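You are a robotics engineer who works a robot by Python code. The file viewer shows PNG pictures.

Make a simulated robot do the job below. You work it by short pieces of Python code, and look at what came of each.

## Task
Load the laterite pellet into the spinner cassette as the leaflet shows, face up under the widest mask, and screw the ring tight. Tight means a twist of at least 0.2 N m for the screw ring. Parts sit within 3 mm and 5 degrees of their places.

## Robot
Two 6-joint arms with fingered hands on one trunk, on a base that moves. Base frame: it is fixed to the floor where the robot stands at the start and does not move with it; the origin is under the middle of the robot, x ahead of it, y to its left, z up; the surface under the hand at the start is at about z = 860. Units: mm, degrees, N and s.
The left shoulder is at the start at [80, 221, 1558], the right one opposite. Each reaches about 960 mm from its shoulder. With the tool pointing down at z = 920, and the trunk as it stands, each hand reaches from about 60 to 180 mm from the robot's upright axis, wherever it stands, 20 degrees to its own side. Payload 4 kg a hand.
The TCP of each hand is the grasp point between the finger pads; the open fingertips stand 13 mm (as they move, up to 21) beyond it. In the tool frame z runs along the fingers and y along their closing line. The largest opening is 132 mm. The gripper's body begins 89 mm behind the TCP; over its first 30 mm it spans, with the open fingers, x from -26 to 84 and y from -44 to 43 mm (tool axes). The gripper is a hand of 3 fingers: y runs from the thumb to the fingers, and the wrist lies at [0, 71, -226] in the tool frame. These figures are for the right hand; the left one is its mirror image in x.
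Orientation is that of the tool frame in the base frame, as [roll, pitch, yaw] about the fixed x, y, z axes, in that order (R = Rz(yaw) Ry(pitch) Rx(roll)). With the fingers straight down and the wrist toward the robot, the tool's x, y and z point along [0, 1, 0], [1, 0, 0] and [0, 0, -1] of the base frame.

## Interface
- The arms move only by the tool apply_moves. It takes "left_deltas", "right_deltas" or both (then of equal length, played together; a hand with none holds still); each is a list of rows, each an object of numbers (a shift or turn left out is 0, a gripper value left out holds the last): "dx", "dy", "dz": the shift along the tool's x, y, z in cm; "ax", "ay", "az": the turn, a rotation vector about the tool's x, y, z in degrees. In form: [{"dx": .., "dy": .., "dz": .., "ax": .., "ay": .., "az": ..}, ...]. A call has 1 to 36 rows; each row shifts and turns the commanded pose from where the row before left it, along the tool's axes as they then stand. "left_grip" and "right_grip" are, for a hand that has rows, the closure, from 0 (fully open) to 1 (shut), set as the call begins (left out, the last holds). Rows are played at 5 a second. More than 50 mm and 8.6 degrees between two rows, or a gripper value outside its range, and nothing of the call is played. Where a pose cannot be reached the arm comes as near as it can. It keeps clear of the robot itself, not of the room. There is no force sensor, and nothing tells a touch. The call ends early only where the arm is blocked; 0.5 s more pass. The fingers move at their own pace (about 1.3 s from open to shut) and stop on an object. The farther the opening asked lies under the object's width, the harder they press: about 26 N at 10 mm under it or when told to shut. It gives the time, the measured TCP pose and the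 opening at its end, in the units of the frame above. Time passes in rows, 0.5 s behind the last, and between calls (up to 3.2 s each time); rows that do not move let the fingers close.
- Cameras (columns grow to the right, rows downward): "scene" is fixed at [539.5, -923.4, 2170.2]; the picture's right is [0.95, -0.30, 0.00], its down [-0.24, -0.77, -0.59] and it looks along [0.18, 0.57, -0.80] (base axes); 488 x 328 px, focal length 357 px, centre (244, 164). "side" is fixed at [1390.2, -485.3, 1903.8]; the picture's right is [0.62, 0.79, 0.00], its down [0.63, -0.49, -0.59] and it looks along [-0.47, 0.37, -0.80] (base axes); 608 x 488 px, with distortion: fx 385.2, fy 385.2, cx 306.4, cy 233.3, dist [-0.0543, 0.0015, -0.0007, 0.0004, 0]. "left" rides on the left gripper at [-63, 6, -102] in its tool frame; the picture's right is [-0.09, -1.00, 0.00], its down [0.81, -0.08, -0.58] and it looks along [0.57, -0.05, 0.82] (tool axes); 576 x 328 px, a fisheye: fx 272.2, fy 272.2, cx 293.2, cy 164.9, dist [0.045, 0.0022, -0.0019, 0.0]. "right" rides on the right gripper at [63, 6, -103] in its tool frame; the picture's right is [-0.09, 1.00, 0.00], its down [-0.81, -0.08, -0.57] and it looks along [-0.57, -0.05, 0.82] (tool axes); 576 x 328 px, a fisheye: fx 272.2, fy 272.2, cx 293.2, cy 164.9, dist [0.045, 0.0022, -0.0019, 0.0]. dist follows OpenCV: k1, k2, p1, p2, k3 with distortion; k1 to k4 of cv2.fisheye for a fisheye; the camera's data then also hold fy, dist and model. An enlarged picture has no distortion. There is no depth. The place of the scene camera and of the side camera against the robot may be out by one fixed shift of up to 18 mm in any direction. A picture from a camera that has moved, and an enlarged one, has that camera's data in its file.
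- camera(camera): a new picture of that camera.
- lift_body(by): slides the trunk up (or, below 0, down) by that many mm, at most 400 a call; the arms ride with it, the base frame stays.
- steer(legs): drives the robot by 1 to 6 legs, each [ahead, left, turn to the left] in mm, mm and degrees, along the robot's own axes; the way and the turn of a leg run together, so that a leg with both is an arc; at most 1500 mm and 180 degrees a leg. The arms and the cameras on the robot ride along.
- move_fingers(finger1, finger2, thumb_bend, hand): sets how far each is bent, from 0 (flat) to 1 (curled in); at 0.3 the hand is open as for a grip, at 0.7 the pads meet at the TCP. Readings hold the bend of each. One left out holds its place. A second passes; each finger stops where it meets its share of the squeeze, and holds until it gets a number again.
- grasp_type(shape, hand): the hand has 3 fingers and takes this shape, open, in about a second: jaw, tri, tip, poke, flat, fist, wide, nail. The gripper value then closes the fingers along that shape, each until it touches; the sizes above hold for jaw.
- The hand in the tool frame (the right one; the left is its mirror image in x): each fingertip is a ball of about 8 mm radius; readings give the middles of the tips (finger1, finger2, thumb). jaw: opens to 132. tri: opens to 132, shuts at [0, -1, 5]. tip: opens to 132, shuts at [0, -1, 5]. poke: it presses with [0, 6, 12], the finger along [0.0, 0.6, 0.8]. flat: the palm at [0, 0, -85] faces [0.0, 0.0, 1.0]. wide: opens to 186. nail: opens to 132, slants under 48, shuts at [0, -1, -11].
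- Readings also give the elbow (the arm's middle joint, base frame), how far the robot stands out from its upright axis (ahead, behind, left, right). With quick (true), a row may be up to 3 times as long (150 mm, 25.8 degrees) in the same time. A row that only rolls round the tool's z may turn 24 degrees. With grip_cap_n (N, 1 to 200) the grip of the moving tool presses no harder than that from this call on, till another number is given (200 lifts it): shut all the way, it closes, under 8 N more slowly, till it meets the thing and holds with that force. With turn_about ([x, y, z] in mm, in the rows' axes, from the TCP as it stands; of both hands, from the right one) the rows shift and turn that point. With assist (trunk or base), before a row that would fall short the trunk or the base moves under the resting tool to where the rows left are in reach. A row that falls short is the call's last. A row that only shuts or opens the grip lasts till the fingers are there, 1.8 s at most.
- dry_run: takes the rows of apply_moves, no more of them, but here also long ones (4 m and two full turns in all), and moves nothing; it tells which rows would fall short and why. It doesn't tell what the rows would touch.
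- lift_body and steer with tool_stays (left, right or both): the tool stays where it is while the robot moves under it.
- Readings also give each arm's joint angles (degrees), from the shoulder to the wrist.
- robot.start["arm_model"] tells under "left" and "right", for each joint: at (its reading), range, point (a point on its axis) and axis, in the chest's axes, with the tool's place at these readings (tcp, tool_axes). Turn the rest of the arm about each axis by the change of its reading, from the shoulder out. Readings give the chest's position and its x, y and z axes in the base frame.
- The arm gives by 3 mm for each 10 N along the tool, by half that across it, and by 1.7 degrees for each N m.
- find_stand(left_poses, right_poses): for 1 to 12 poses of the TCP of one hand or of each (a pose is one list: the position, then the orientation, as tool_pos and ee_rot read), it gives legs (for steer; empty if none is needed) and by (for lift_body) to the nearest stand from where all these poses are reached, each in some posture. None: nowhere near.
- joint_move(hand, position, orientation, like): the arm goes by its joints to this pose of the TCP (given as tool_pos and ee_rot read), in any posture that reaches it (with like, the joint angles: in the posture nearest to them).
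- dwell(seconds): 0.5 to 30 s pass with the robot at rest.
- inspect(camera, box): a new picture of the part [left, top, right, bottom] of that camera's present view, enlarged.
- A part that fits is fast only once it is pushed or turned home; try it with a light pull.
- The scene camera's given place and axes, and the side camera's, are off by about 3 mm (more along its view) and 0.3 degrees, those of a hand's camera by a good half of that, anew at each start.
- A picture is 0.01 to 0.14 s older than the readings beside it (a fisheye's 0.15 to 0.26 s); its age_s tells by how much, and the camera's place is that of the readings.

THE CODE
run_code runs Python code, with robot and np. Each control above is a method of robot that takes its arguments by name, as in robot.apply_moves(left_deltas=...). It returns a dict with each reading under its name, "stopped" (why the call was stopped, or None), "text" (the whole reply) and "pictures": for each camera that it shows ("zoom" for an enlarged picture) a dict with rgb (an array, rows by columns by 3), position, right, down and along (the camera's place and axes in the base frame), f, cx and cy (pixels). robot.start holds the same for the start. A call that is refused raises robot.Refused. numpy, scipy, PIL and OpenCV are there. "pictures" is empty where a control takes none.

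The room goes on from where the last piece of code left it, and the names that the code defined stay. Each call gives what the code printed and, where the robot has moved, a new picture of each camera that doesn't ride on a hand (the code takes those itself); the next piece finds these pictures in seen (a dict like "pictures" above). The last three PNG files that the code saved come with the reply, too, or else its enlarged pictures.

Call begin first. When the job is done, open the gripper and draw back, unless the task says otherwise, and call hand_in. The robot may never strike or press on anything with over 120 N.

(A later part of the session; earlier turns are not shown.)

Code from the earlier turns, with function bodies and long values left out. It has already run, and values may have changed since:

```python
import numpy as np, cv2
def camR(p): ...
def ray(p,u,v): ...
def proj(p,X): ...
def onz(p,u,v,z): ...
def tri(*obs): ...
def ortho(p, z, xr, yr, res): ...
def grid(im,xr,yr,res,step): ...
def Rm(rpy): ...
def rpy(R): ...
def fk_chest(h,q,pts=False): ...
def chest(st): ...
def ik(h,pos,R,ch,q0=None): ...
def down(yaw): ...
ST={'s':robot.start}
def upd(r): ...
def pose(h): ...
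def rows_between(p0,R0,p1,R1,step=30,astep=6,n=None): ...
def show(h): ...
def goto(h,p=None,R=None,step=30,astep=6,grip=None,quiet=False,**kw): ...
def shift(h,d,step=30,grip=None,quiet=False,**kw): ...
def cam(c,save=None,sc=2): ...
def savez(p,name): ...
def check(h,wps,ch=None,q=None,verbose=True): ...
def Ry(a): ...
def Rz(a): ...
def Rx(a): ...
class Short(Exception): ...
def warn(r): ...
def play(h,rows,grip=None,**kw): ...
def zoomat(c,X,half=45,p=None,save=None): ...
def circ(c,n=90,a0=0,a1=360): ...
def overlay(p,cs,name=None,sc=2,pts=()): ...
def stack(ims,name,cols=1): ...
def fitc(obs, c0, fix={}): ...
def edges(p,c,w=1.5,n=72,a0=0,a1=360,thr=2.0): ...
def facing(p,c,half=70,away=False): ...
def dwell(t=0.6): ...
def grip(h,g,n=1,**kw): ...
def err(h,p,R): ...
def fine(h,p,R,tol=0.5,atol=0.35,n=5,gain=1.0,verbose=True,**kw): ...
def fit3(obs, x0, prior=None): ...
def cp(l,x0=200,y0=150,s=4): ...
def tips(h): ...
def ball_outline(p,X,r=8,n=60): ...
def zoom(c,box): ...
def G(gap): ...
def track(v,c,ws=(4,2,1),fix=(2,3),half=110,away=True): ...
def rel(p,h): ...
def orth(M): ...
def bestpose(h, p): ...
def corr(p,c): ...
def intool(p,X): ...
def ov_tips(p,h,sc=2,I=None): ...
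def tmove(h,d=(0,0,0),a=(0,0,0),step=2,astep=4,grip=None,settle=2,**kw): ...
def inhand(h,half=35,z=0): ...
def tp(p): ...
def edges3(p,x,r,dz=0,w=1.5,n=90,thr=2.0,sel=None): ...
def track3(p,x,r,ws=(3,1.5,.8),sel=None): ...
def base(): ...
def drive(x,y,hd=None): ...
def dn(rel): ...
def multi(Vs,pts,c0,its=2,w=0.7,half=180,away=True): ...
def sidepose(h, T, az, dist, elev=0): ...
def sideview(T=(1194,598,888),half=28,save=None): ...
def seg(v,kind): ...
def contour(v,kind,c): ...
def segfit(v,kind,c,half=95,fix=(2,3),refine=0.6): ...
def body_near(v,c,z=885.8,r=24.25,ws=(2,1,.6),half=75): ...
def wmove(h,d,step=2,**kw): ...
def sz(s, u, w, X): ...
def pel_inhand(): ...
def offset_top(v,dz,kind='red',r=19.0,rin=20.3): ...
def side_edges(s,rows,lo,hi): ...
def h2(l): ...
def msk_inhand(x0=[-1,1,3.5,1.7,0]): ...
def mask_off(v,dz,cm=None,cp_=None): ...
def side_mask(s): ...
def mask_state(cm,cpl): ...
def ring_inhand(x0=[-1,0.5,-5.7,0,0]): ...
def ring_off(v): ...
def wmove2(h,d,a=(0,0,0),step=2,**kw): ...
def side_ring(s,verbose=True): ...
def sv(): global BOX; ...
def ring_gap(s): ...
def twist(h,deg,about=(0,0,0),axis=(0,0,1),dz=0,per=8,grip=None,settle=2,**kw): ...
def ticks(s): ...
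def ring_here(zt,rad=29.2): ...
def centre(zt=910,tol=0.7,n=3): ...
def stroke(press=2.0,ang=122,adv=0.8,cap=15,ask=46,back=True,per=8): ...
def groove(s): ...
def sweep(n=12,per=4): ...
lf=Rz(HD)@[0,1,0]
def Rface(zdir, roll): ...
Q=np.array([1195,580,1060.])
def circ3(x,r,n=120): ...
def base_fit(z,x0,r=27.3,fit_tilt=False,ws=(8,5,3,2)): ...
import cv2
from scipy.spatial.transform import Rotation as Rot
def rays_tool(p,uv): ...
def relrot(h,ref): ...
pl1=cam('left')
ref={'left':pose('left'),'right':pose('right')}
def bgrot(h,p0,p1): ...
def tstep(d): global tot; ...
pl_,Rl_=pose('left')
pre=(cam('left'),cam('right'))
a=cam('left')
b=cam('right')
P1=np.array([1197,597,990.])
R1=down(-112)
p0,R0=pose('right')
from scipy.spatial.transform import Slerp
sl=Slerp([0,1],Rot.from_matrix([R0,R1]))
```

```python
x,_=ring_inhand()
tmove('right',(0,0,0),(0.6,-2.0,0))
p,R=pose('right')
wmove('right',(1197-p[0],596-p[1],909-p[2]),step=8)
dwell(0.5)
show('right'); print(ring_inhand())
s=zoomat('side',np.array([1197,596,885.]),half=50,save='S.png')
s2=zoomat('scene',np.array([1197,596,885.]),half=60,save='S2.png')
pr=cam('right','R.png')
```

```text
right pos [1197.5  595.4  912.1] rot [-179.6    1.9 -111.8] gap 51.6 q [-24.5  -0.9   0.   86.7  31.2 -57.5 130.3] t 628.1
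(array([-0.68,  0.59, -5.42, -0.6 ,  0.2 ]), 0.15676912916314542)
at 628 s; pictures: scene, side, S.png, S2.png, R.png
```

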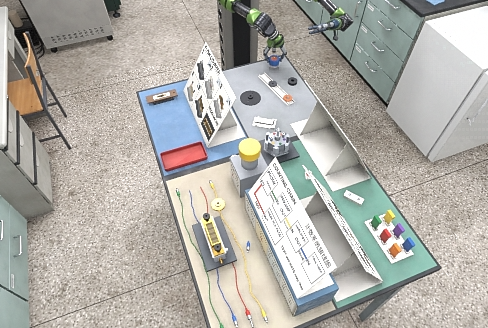

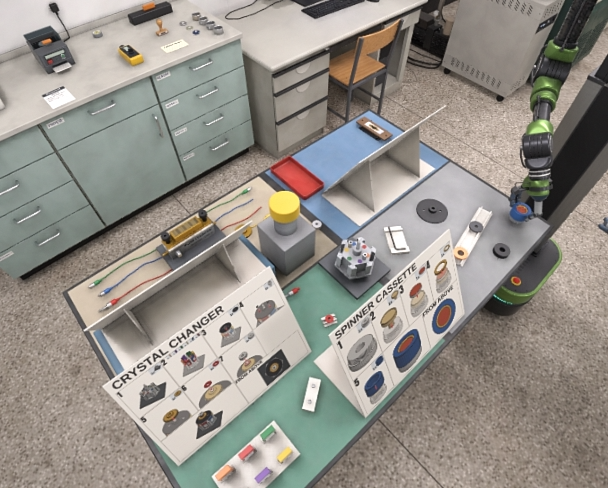

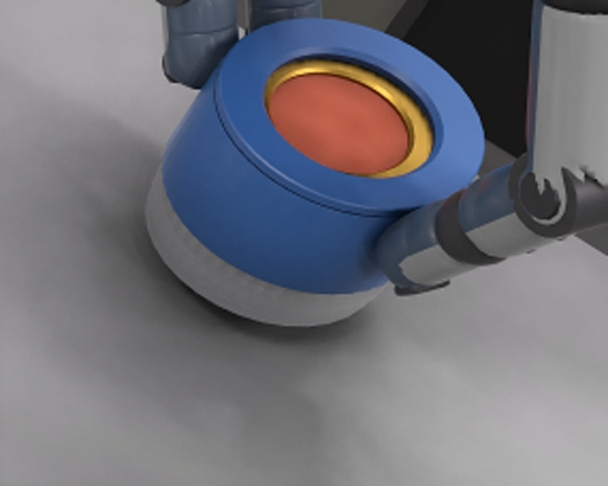

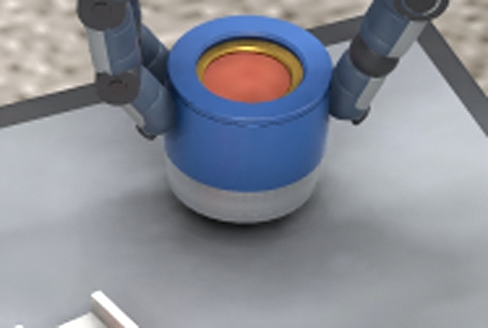

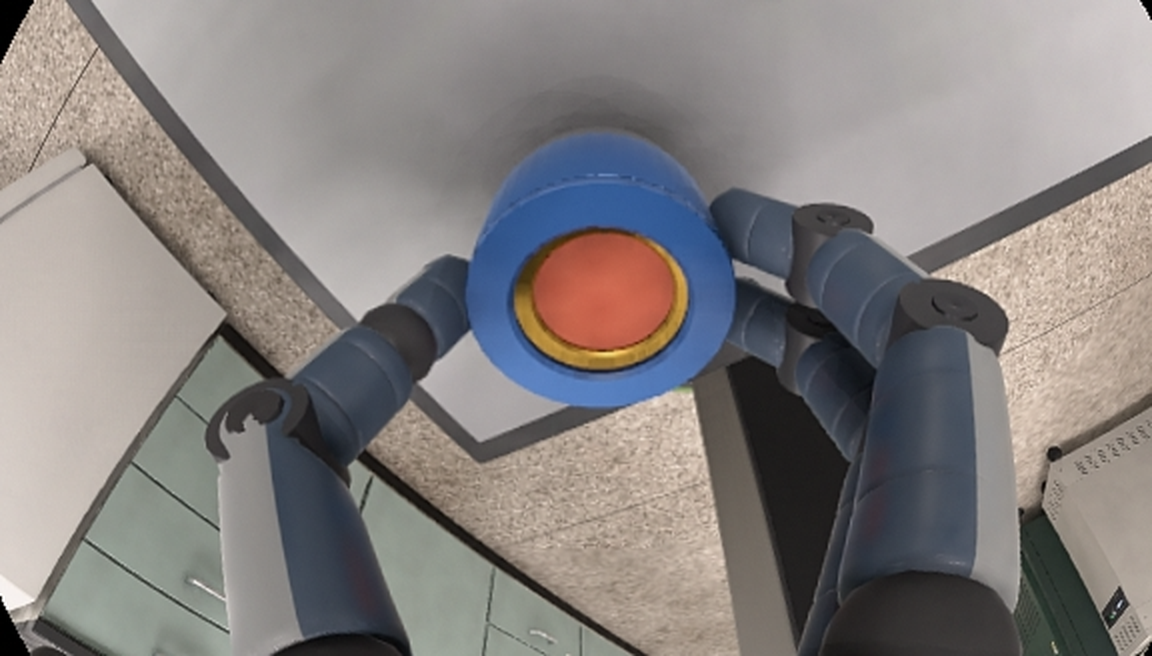

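```python
tmove('right',(0,0,0),(-0.3,1.6,0))
show('right')
wmove('right',(0,0,-6),step=2); show('right')
for k in range(5):
    z0=pose('right')[0][2]
    wmove('right',(0,0,-1.5),step=1.5)
    z1=pose('right')[0][2]
    print(k,round(z1,1),round(z1-z0,1),ring_inhand()[0])
    if z1<900.8 or (z1<903 and z0-z1<0.5): break
s=zoomat('side',np.array([1197,596,885.]),half=50,save='S.png')
s2=zoomat('scene',np.array([1197,596,885.]),half=60,save='S2.png')
```

```text
right pos [1197.5  595.4  912.6] rot [-180.     0.4 -111.6] gap 51.6 q [-25.4  -1.3   0.   87.3  29.4 -56.6 131. ] t 628.8
right pos [1198.1  596.1  905.4] rot [-180.     0.4 -111.7] gap 51.6 q [-25.4  -1.1   0.   85.9  29.7 -55.7 130.4] t 629.9
0 904.9 -0.5 [-1.24  0.62 -5.64 -0.53  1.92]
1 902.7 -2.2 [-1.01  0.6  -5.66 -0.74  1.51]
2 901.2 -1.5 [-0.72  0.66 -5.45 -0.42  0.19]
3 900.7 -0.5 [-0.5   0.67 -5.59 -0.36 -0.26]
at 634 s; pictures: scene, side, S.png, S2.png
```

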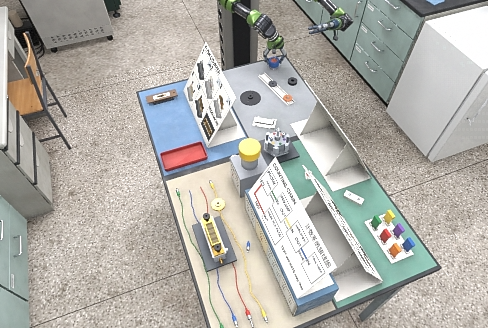

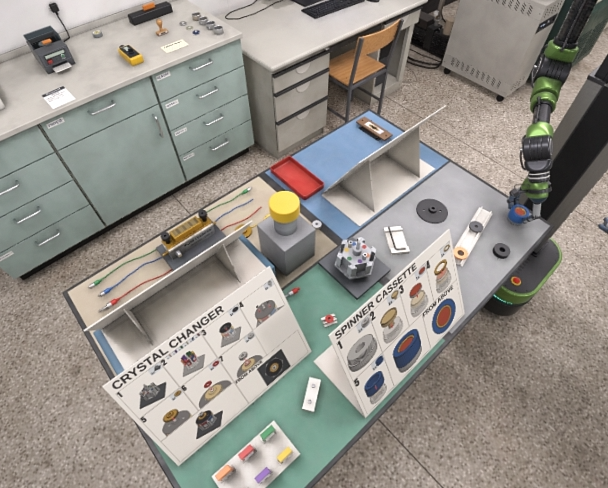

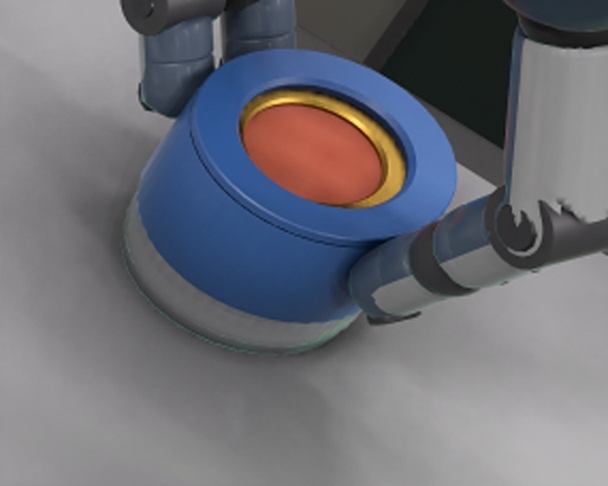

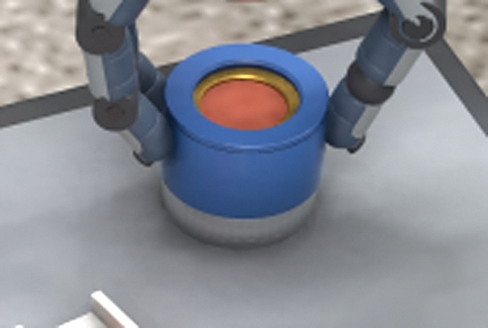

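```python
grip('right',G(50),n=3)
grip('right',G(58),n=3)
grip('right',G(85),n=3)
dwell(0.5)
print(ring_inhand())
wmove('right',(0,0,24),step=6)
wmove('right',(0,0,40),step=15)
dwell(0.5)
show('right')
C=np.array([1198,596,895.])
s=zoomat('side',C,half=50,save='S.png')
s2=zoomat('scene',C,half=60,save='S2.png')
z=zoomat('right',C,half=45,save='Rz.png')
```

```text
right gap 53.4 bend [0.54, 0.53, 0.54] tips [[12.1, 34.1, 5.8], [-11.9, 36.4, 4.3], [0.2, -33.7, 3.6]]
right gap 56.9 bend [0.53, 0.52, 0.53] tips [[11.5, 37.0, 4.6], [-12.1, 36.6, 5.6], [0.4, -37.3, 4.0]]
right gap 84.6 bend [0.44, 0.44, 0.45] tips [[11.8, 50.0, 6.3], [-12.4, 51.2, 4.4], [0.3, -53.0, 3.9]]
(array([ 0.03,  0.85, -6.53, -0.17, -0.31]), 0.14874450773702919)
right pos [1197.3  593.   964.5] rot [-180.     0.4 -111.7] gap 84.9 q [-25.3  -2.    0.   96.4  27.1 -64.1 135.6] t 641.0
at 641 s; pictures: scene, side, S.png, S2.png, Rz.png
```

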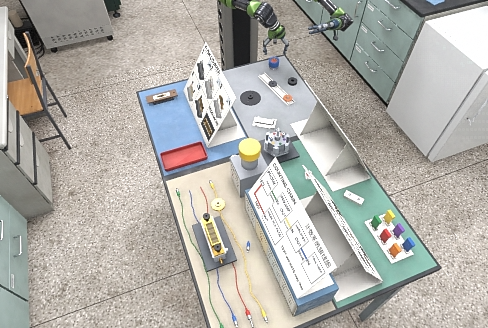

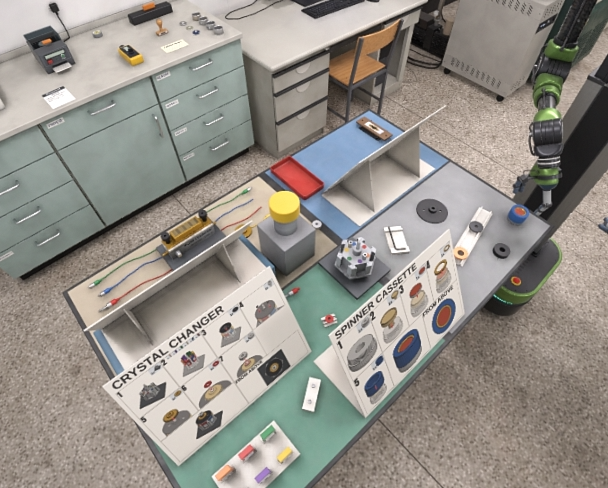

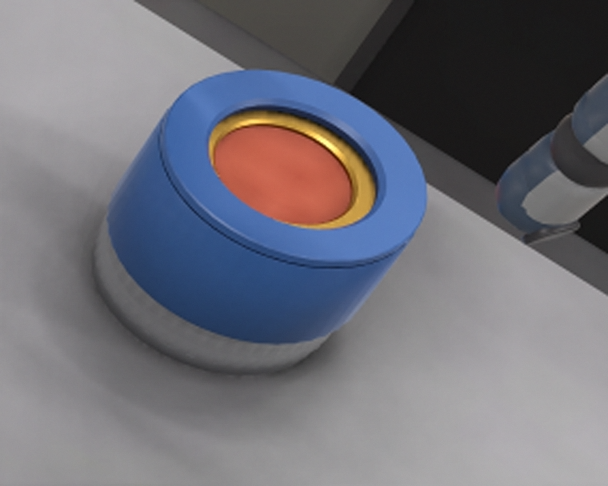

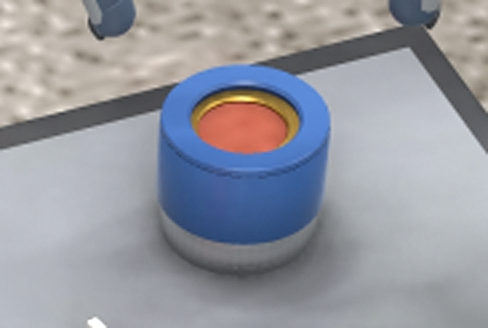

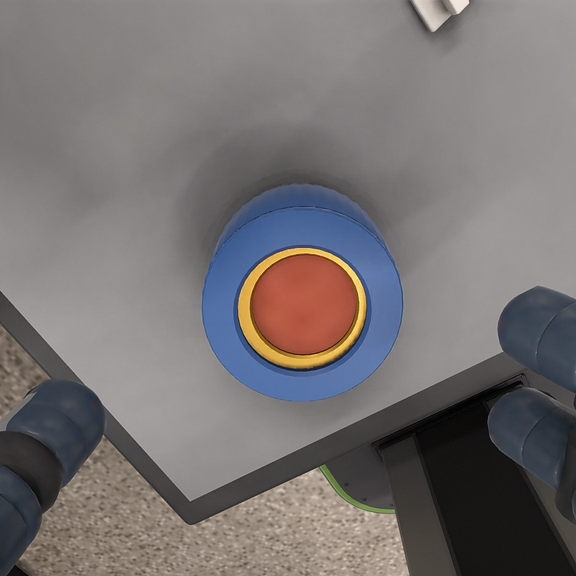

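```python
p,R=pose('right')
wmove('right',(0,0,30),step=15)
p,R=pose('right')
camoff=R@np.array([62,6.5,0])
tgt=np.array([1198,596,p[2]])-np.array([camoff[0],camoff[1],0])*0.8
print(tgt, check('right',[(tgt,R)]))
goto('right',tgt,R,step=15)
dwell(0.5)
z=zoomat('right',np.array([1198,596,905.]),half=40,save='Rz.png')
l=zoom('side',[320,225,480,420]); savez(l,'leaf.png')
r=zoom('side',[440,195,540,275]); savez(r,'rack.png')
```

```text
right [1221.09  640.2   993.7 ] q [-32.  -5.   0. 104.  23. -66. 145.] maxerr 0.0
[1221.09  640.2   993.7 ] [-32.1   -5.3    0.   104.46  22.67 -65.81 144.55]
right pos [1221.4  641.7  993.7] rot [ 180.     0.2 -111.7] gap 84.9 q [-32.6  -5.9   0.  105.5  22.1 -65.8 145.2] t 643.4
at 644 s; pictures: scene, side, Rz.png, leaf.png, rack.png
```

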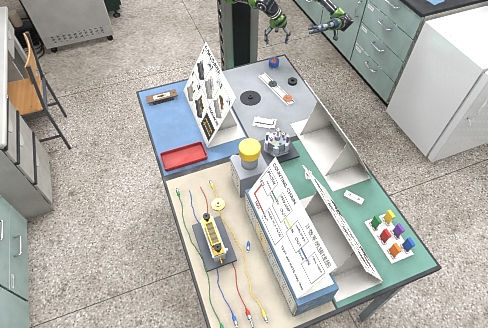

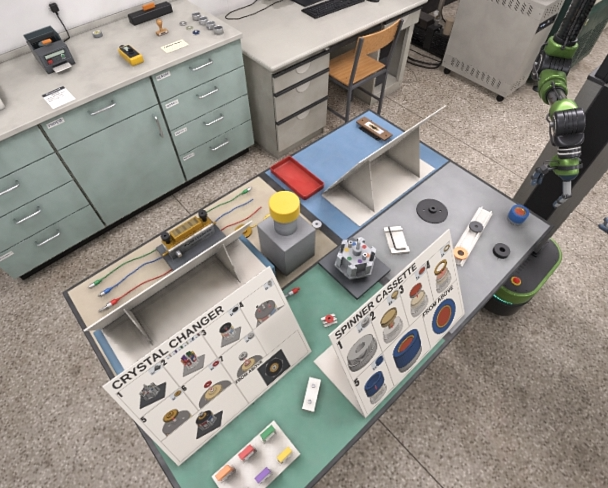

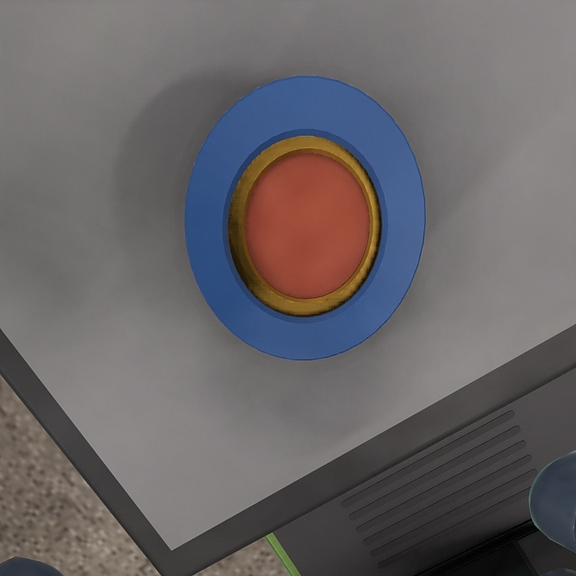

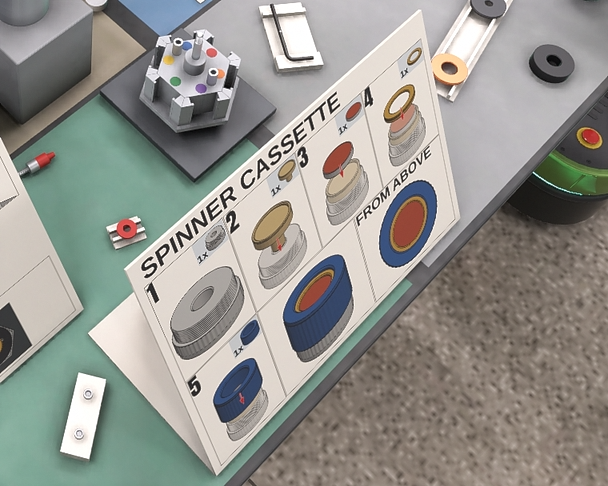

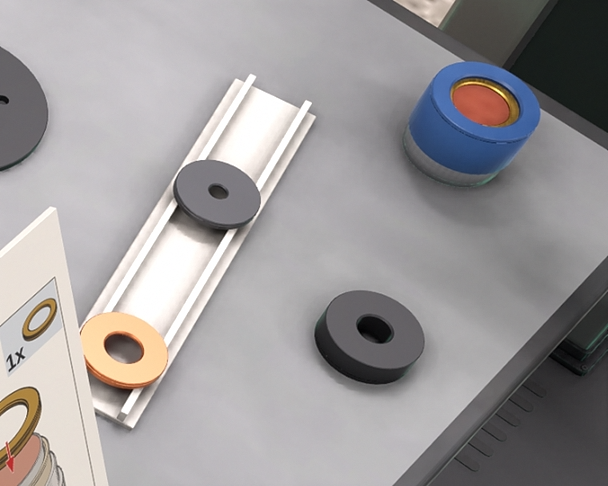

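```python
p,R=pose('right')
tgt=p+np.array([-40,30,90.]); print(check('right',[(tgt,R)]))
goto('right',tgt,R,step=20)
grip('right',0); grip('left',0)
dwell(3)
show('right'); show('left')
s=zoomat('side',np.array([1198,596,895.]),half=60,save='S.png')
s2=zoomat('scene',np.array([1198,596,895.]),half=70,save='S2.png')
```

```text
right [1181.4  671.6 1083.5] q [-29. -10.   0. 124.  22. -81. 148.] maxerr 0.0
[-29.2   -9.87   0.   124.46  22.47 -81.23 148.19]
right pos [1179.   668.5 1081.7] rot [ 180.     0.5 -111.7] gap 84.9 q [-29.4 -10.6   0.  125.   22.3 -80.7 148.1] t 645.6
right gap 130.6 bend [0.3, 0.3, 0.3] tips [[11.7, 73.6, 5.1], [-11.8, 72.7, 5.2], [-0.4, -75.1, 3.7]]
left gap 132.0 bend [0.29, 0.3, 0.3] tips [[-12.0, 74.0, 6.3], [11.8, 74.1, 5.1], [0.2, -74.7, 3.1]]
right pos [1179.1  668.4 1081.9] rot [ 179.9    0.5 -111.7] gap 131.1 q [-29.4 -10.5   0.  125.1  22.3 -80.9 148.1] t 650.7
left pos [1415.2  591.8 1059.1] rot [-90.2 -50.   94. ] gap 132.0 q [  34.3   12.5    0.    47.3  110.7 -103.2  119.7] t 650.7
at 651 s; pictures: scene, side, S.png, S2.png
```

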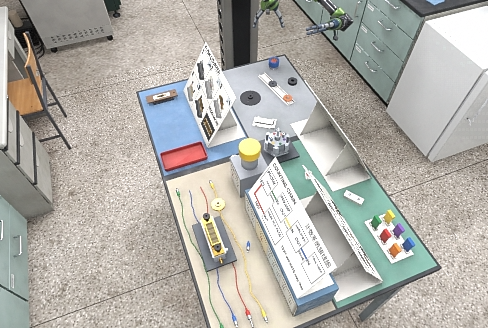

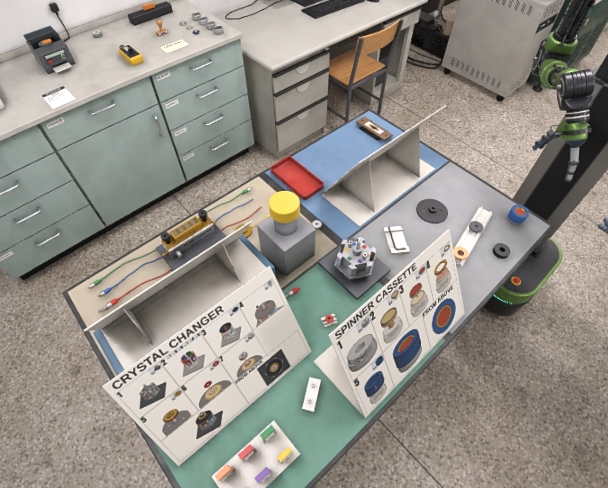

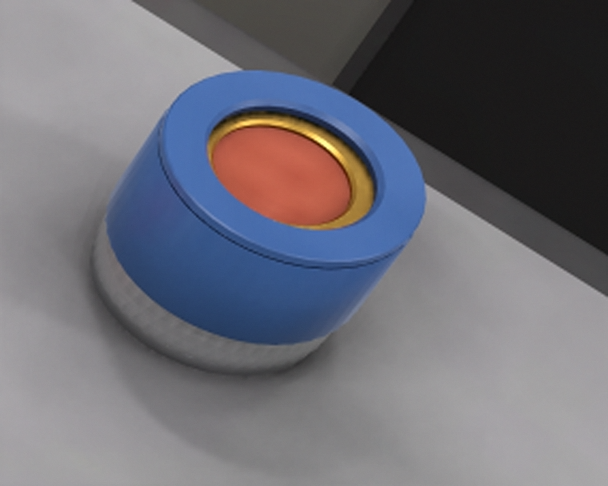

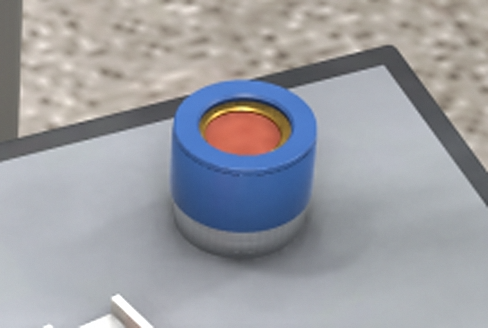

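```python
ims=[]
for k in range(4):
    s=zoomat('side',np.array([1198,596,900.]),half=60); ims.append(s['rgb']); dwell(2)
def holec(im):
    f=im.astype(float); m=(f[...,0]>1.45*f[...,1])&(f[...,0]>120)&(f[...,2]>0.62*f[...,1])
    n,lab,st,cen=cv2.connectedComponentsWithStats(m.astype(np.uint8)); k=1+np.argmax(st[1:,4]); 
    b=(f[...,2]>1.3*f[...,0]); ys,xs=np.nonzero(b)
    return np.round(cen[k],2),st[k,4],round(xs.mean(),2),round(ys.mean(),2)
for im in ims: print(holec(im))
stack([im[40:300,140:470] for im in ims],'jit.png',cols=2)
```

```text
(array([273.62, 189.49]), np.int32(9837), np.float64(250.2), np.float64(231.26))
(array([273.66, 189.47]), np.int32(9842), np.float64(250.19), np.float64(231.25))
(array([273.62, 189.45]), np.int32(9833), np.float64(250.19), np.float64(231.26))
(array([273.63, 189.48]), np.int32(9843), np.float64(250.2), np.float64(231.28))
at 659 s; pictures: scene, side, jit.png
```

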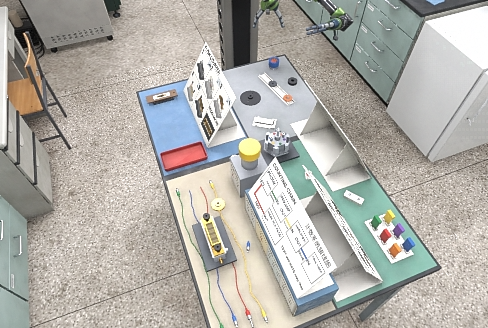

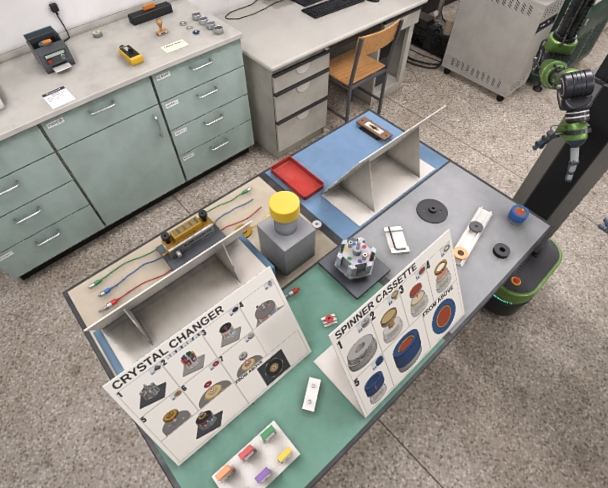

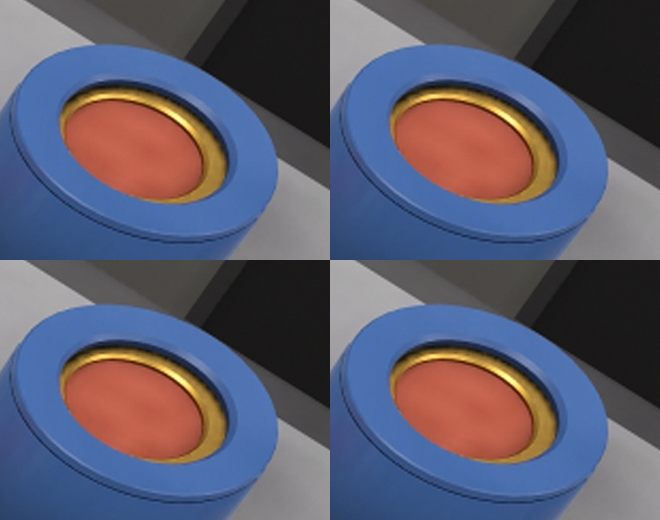

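Request:
hand_in()

```text
Handed in.
```

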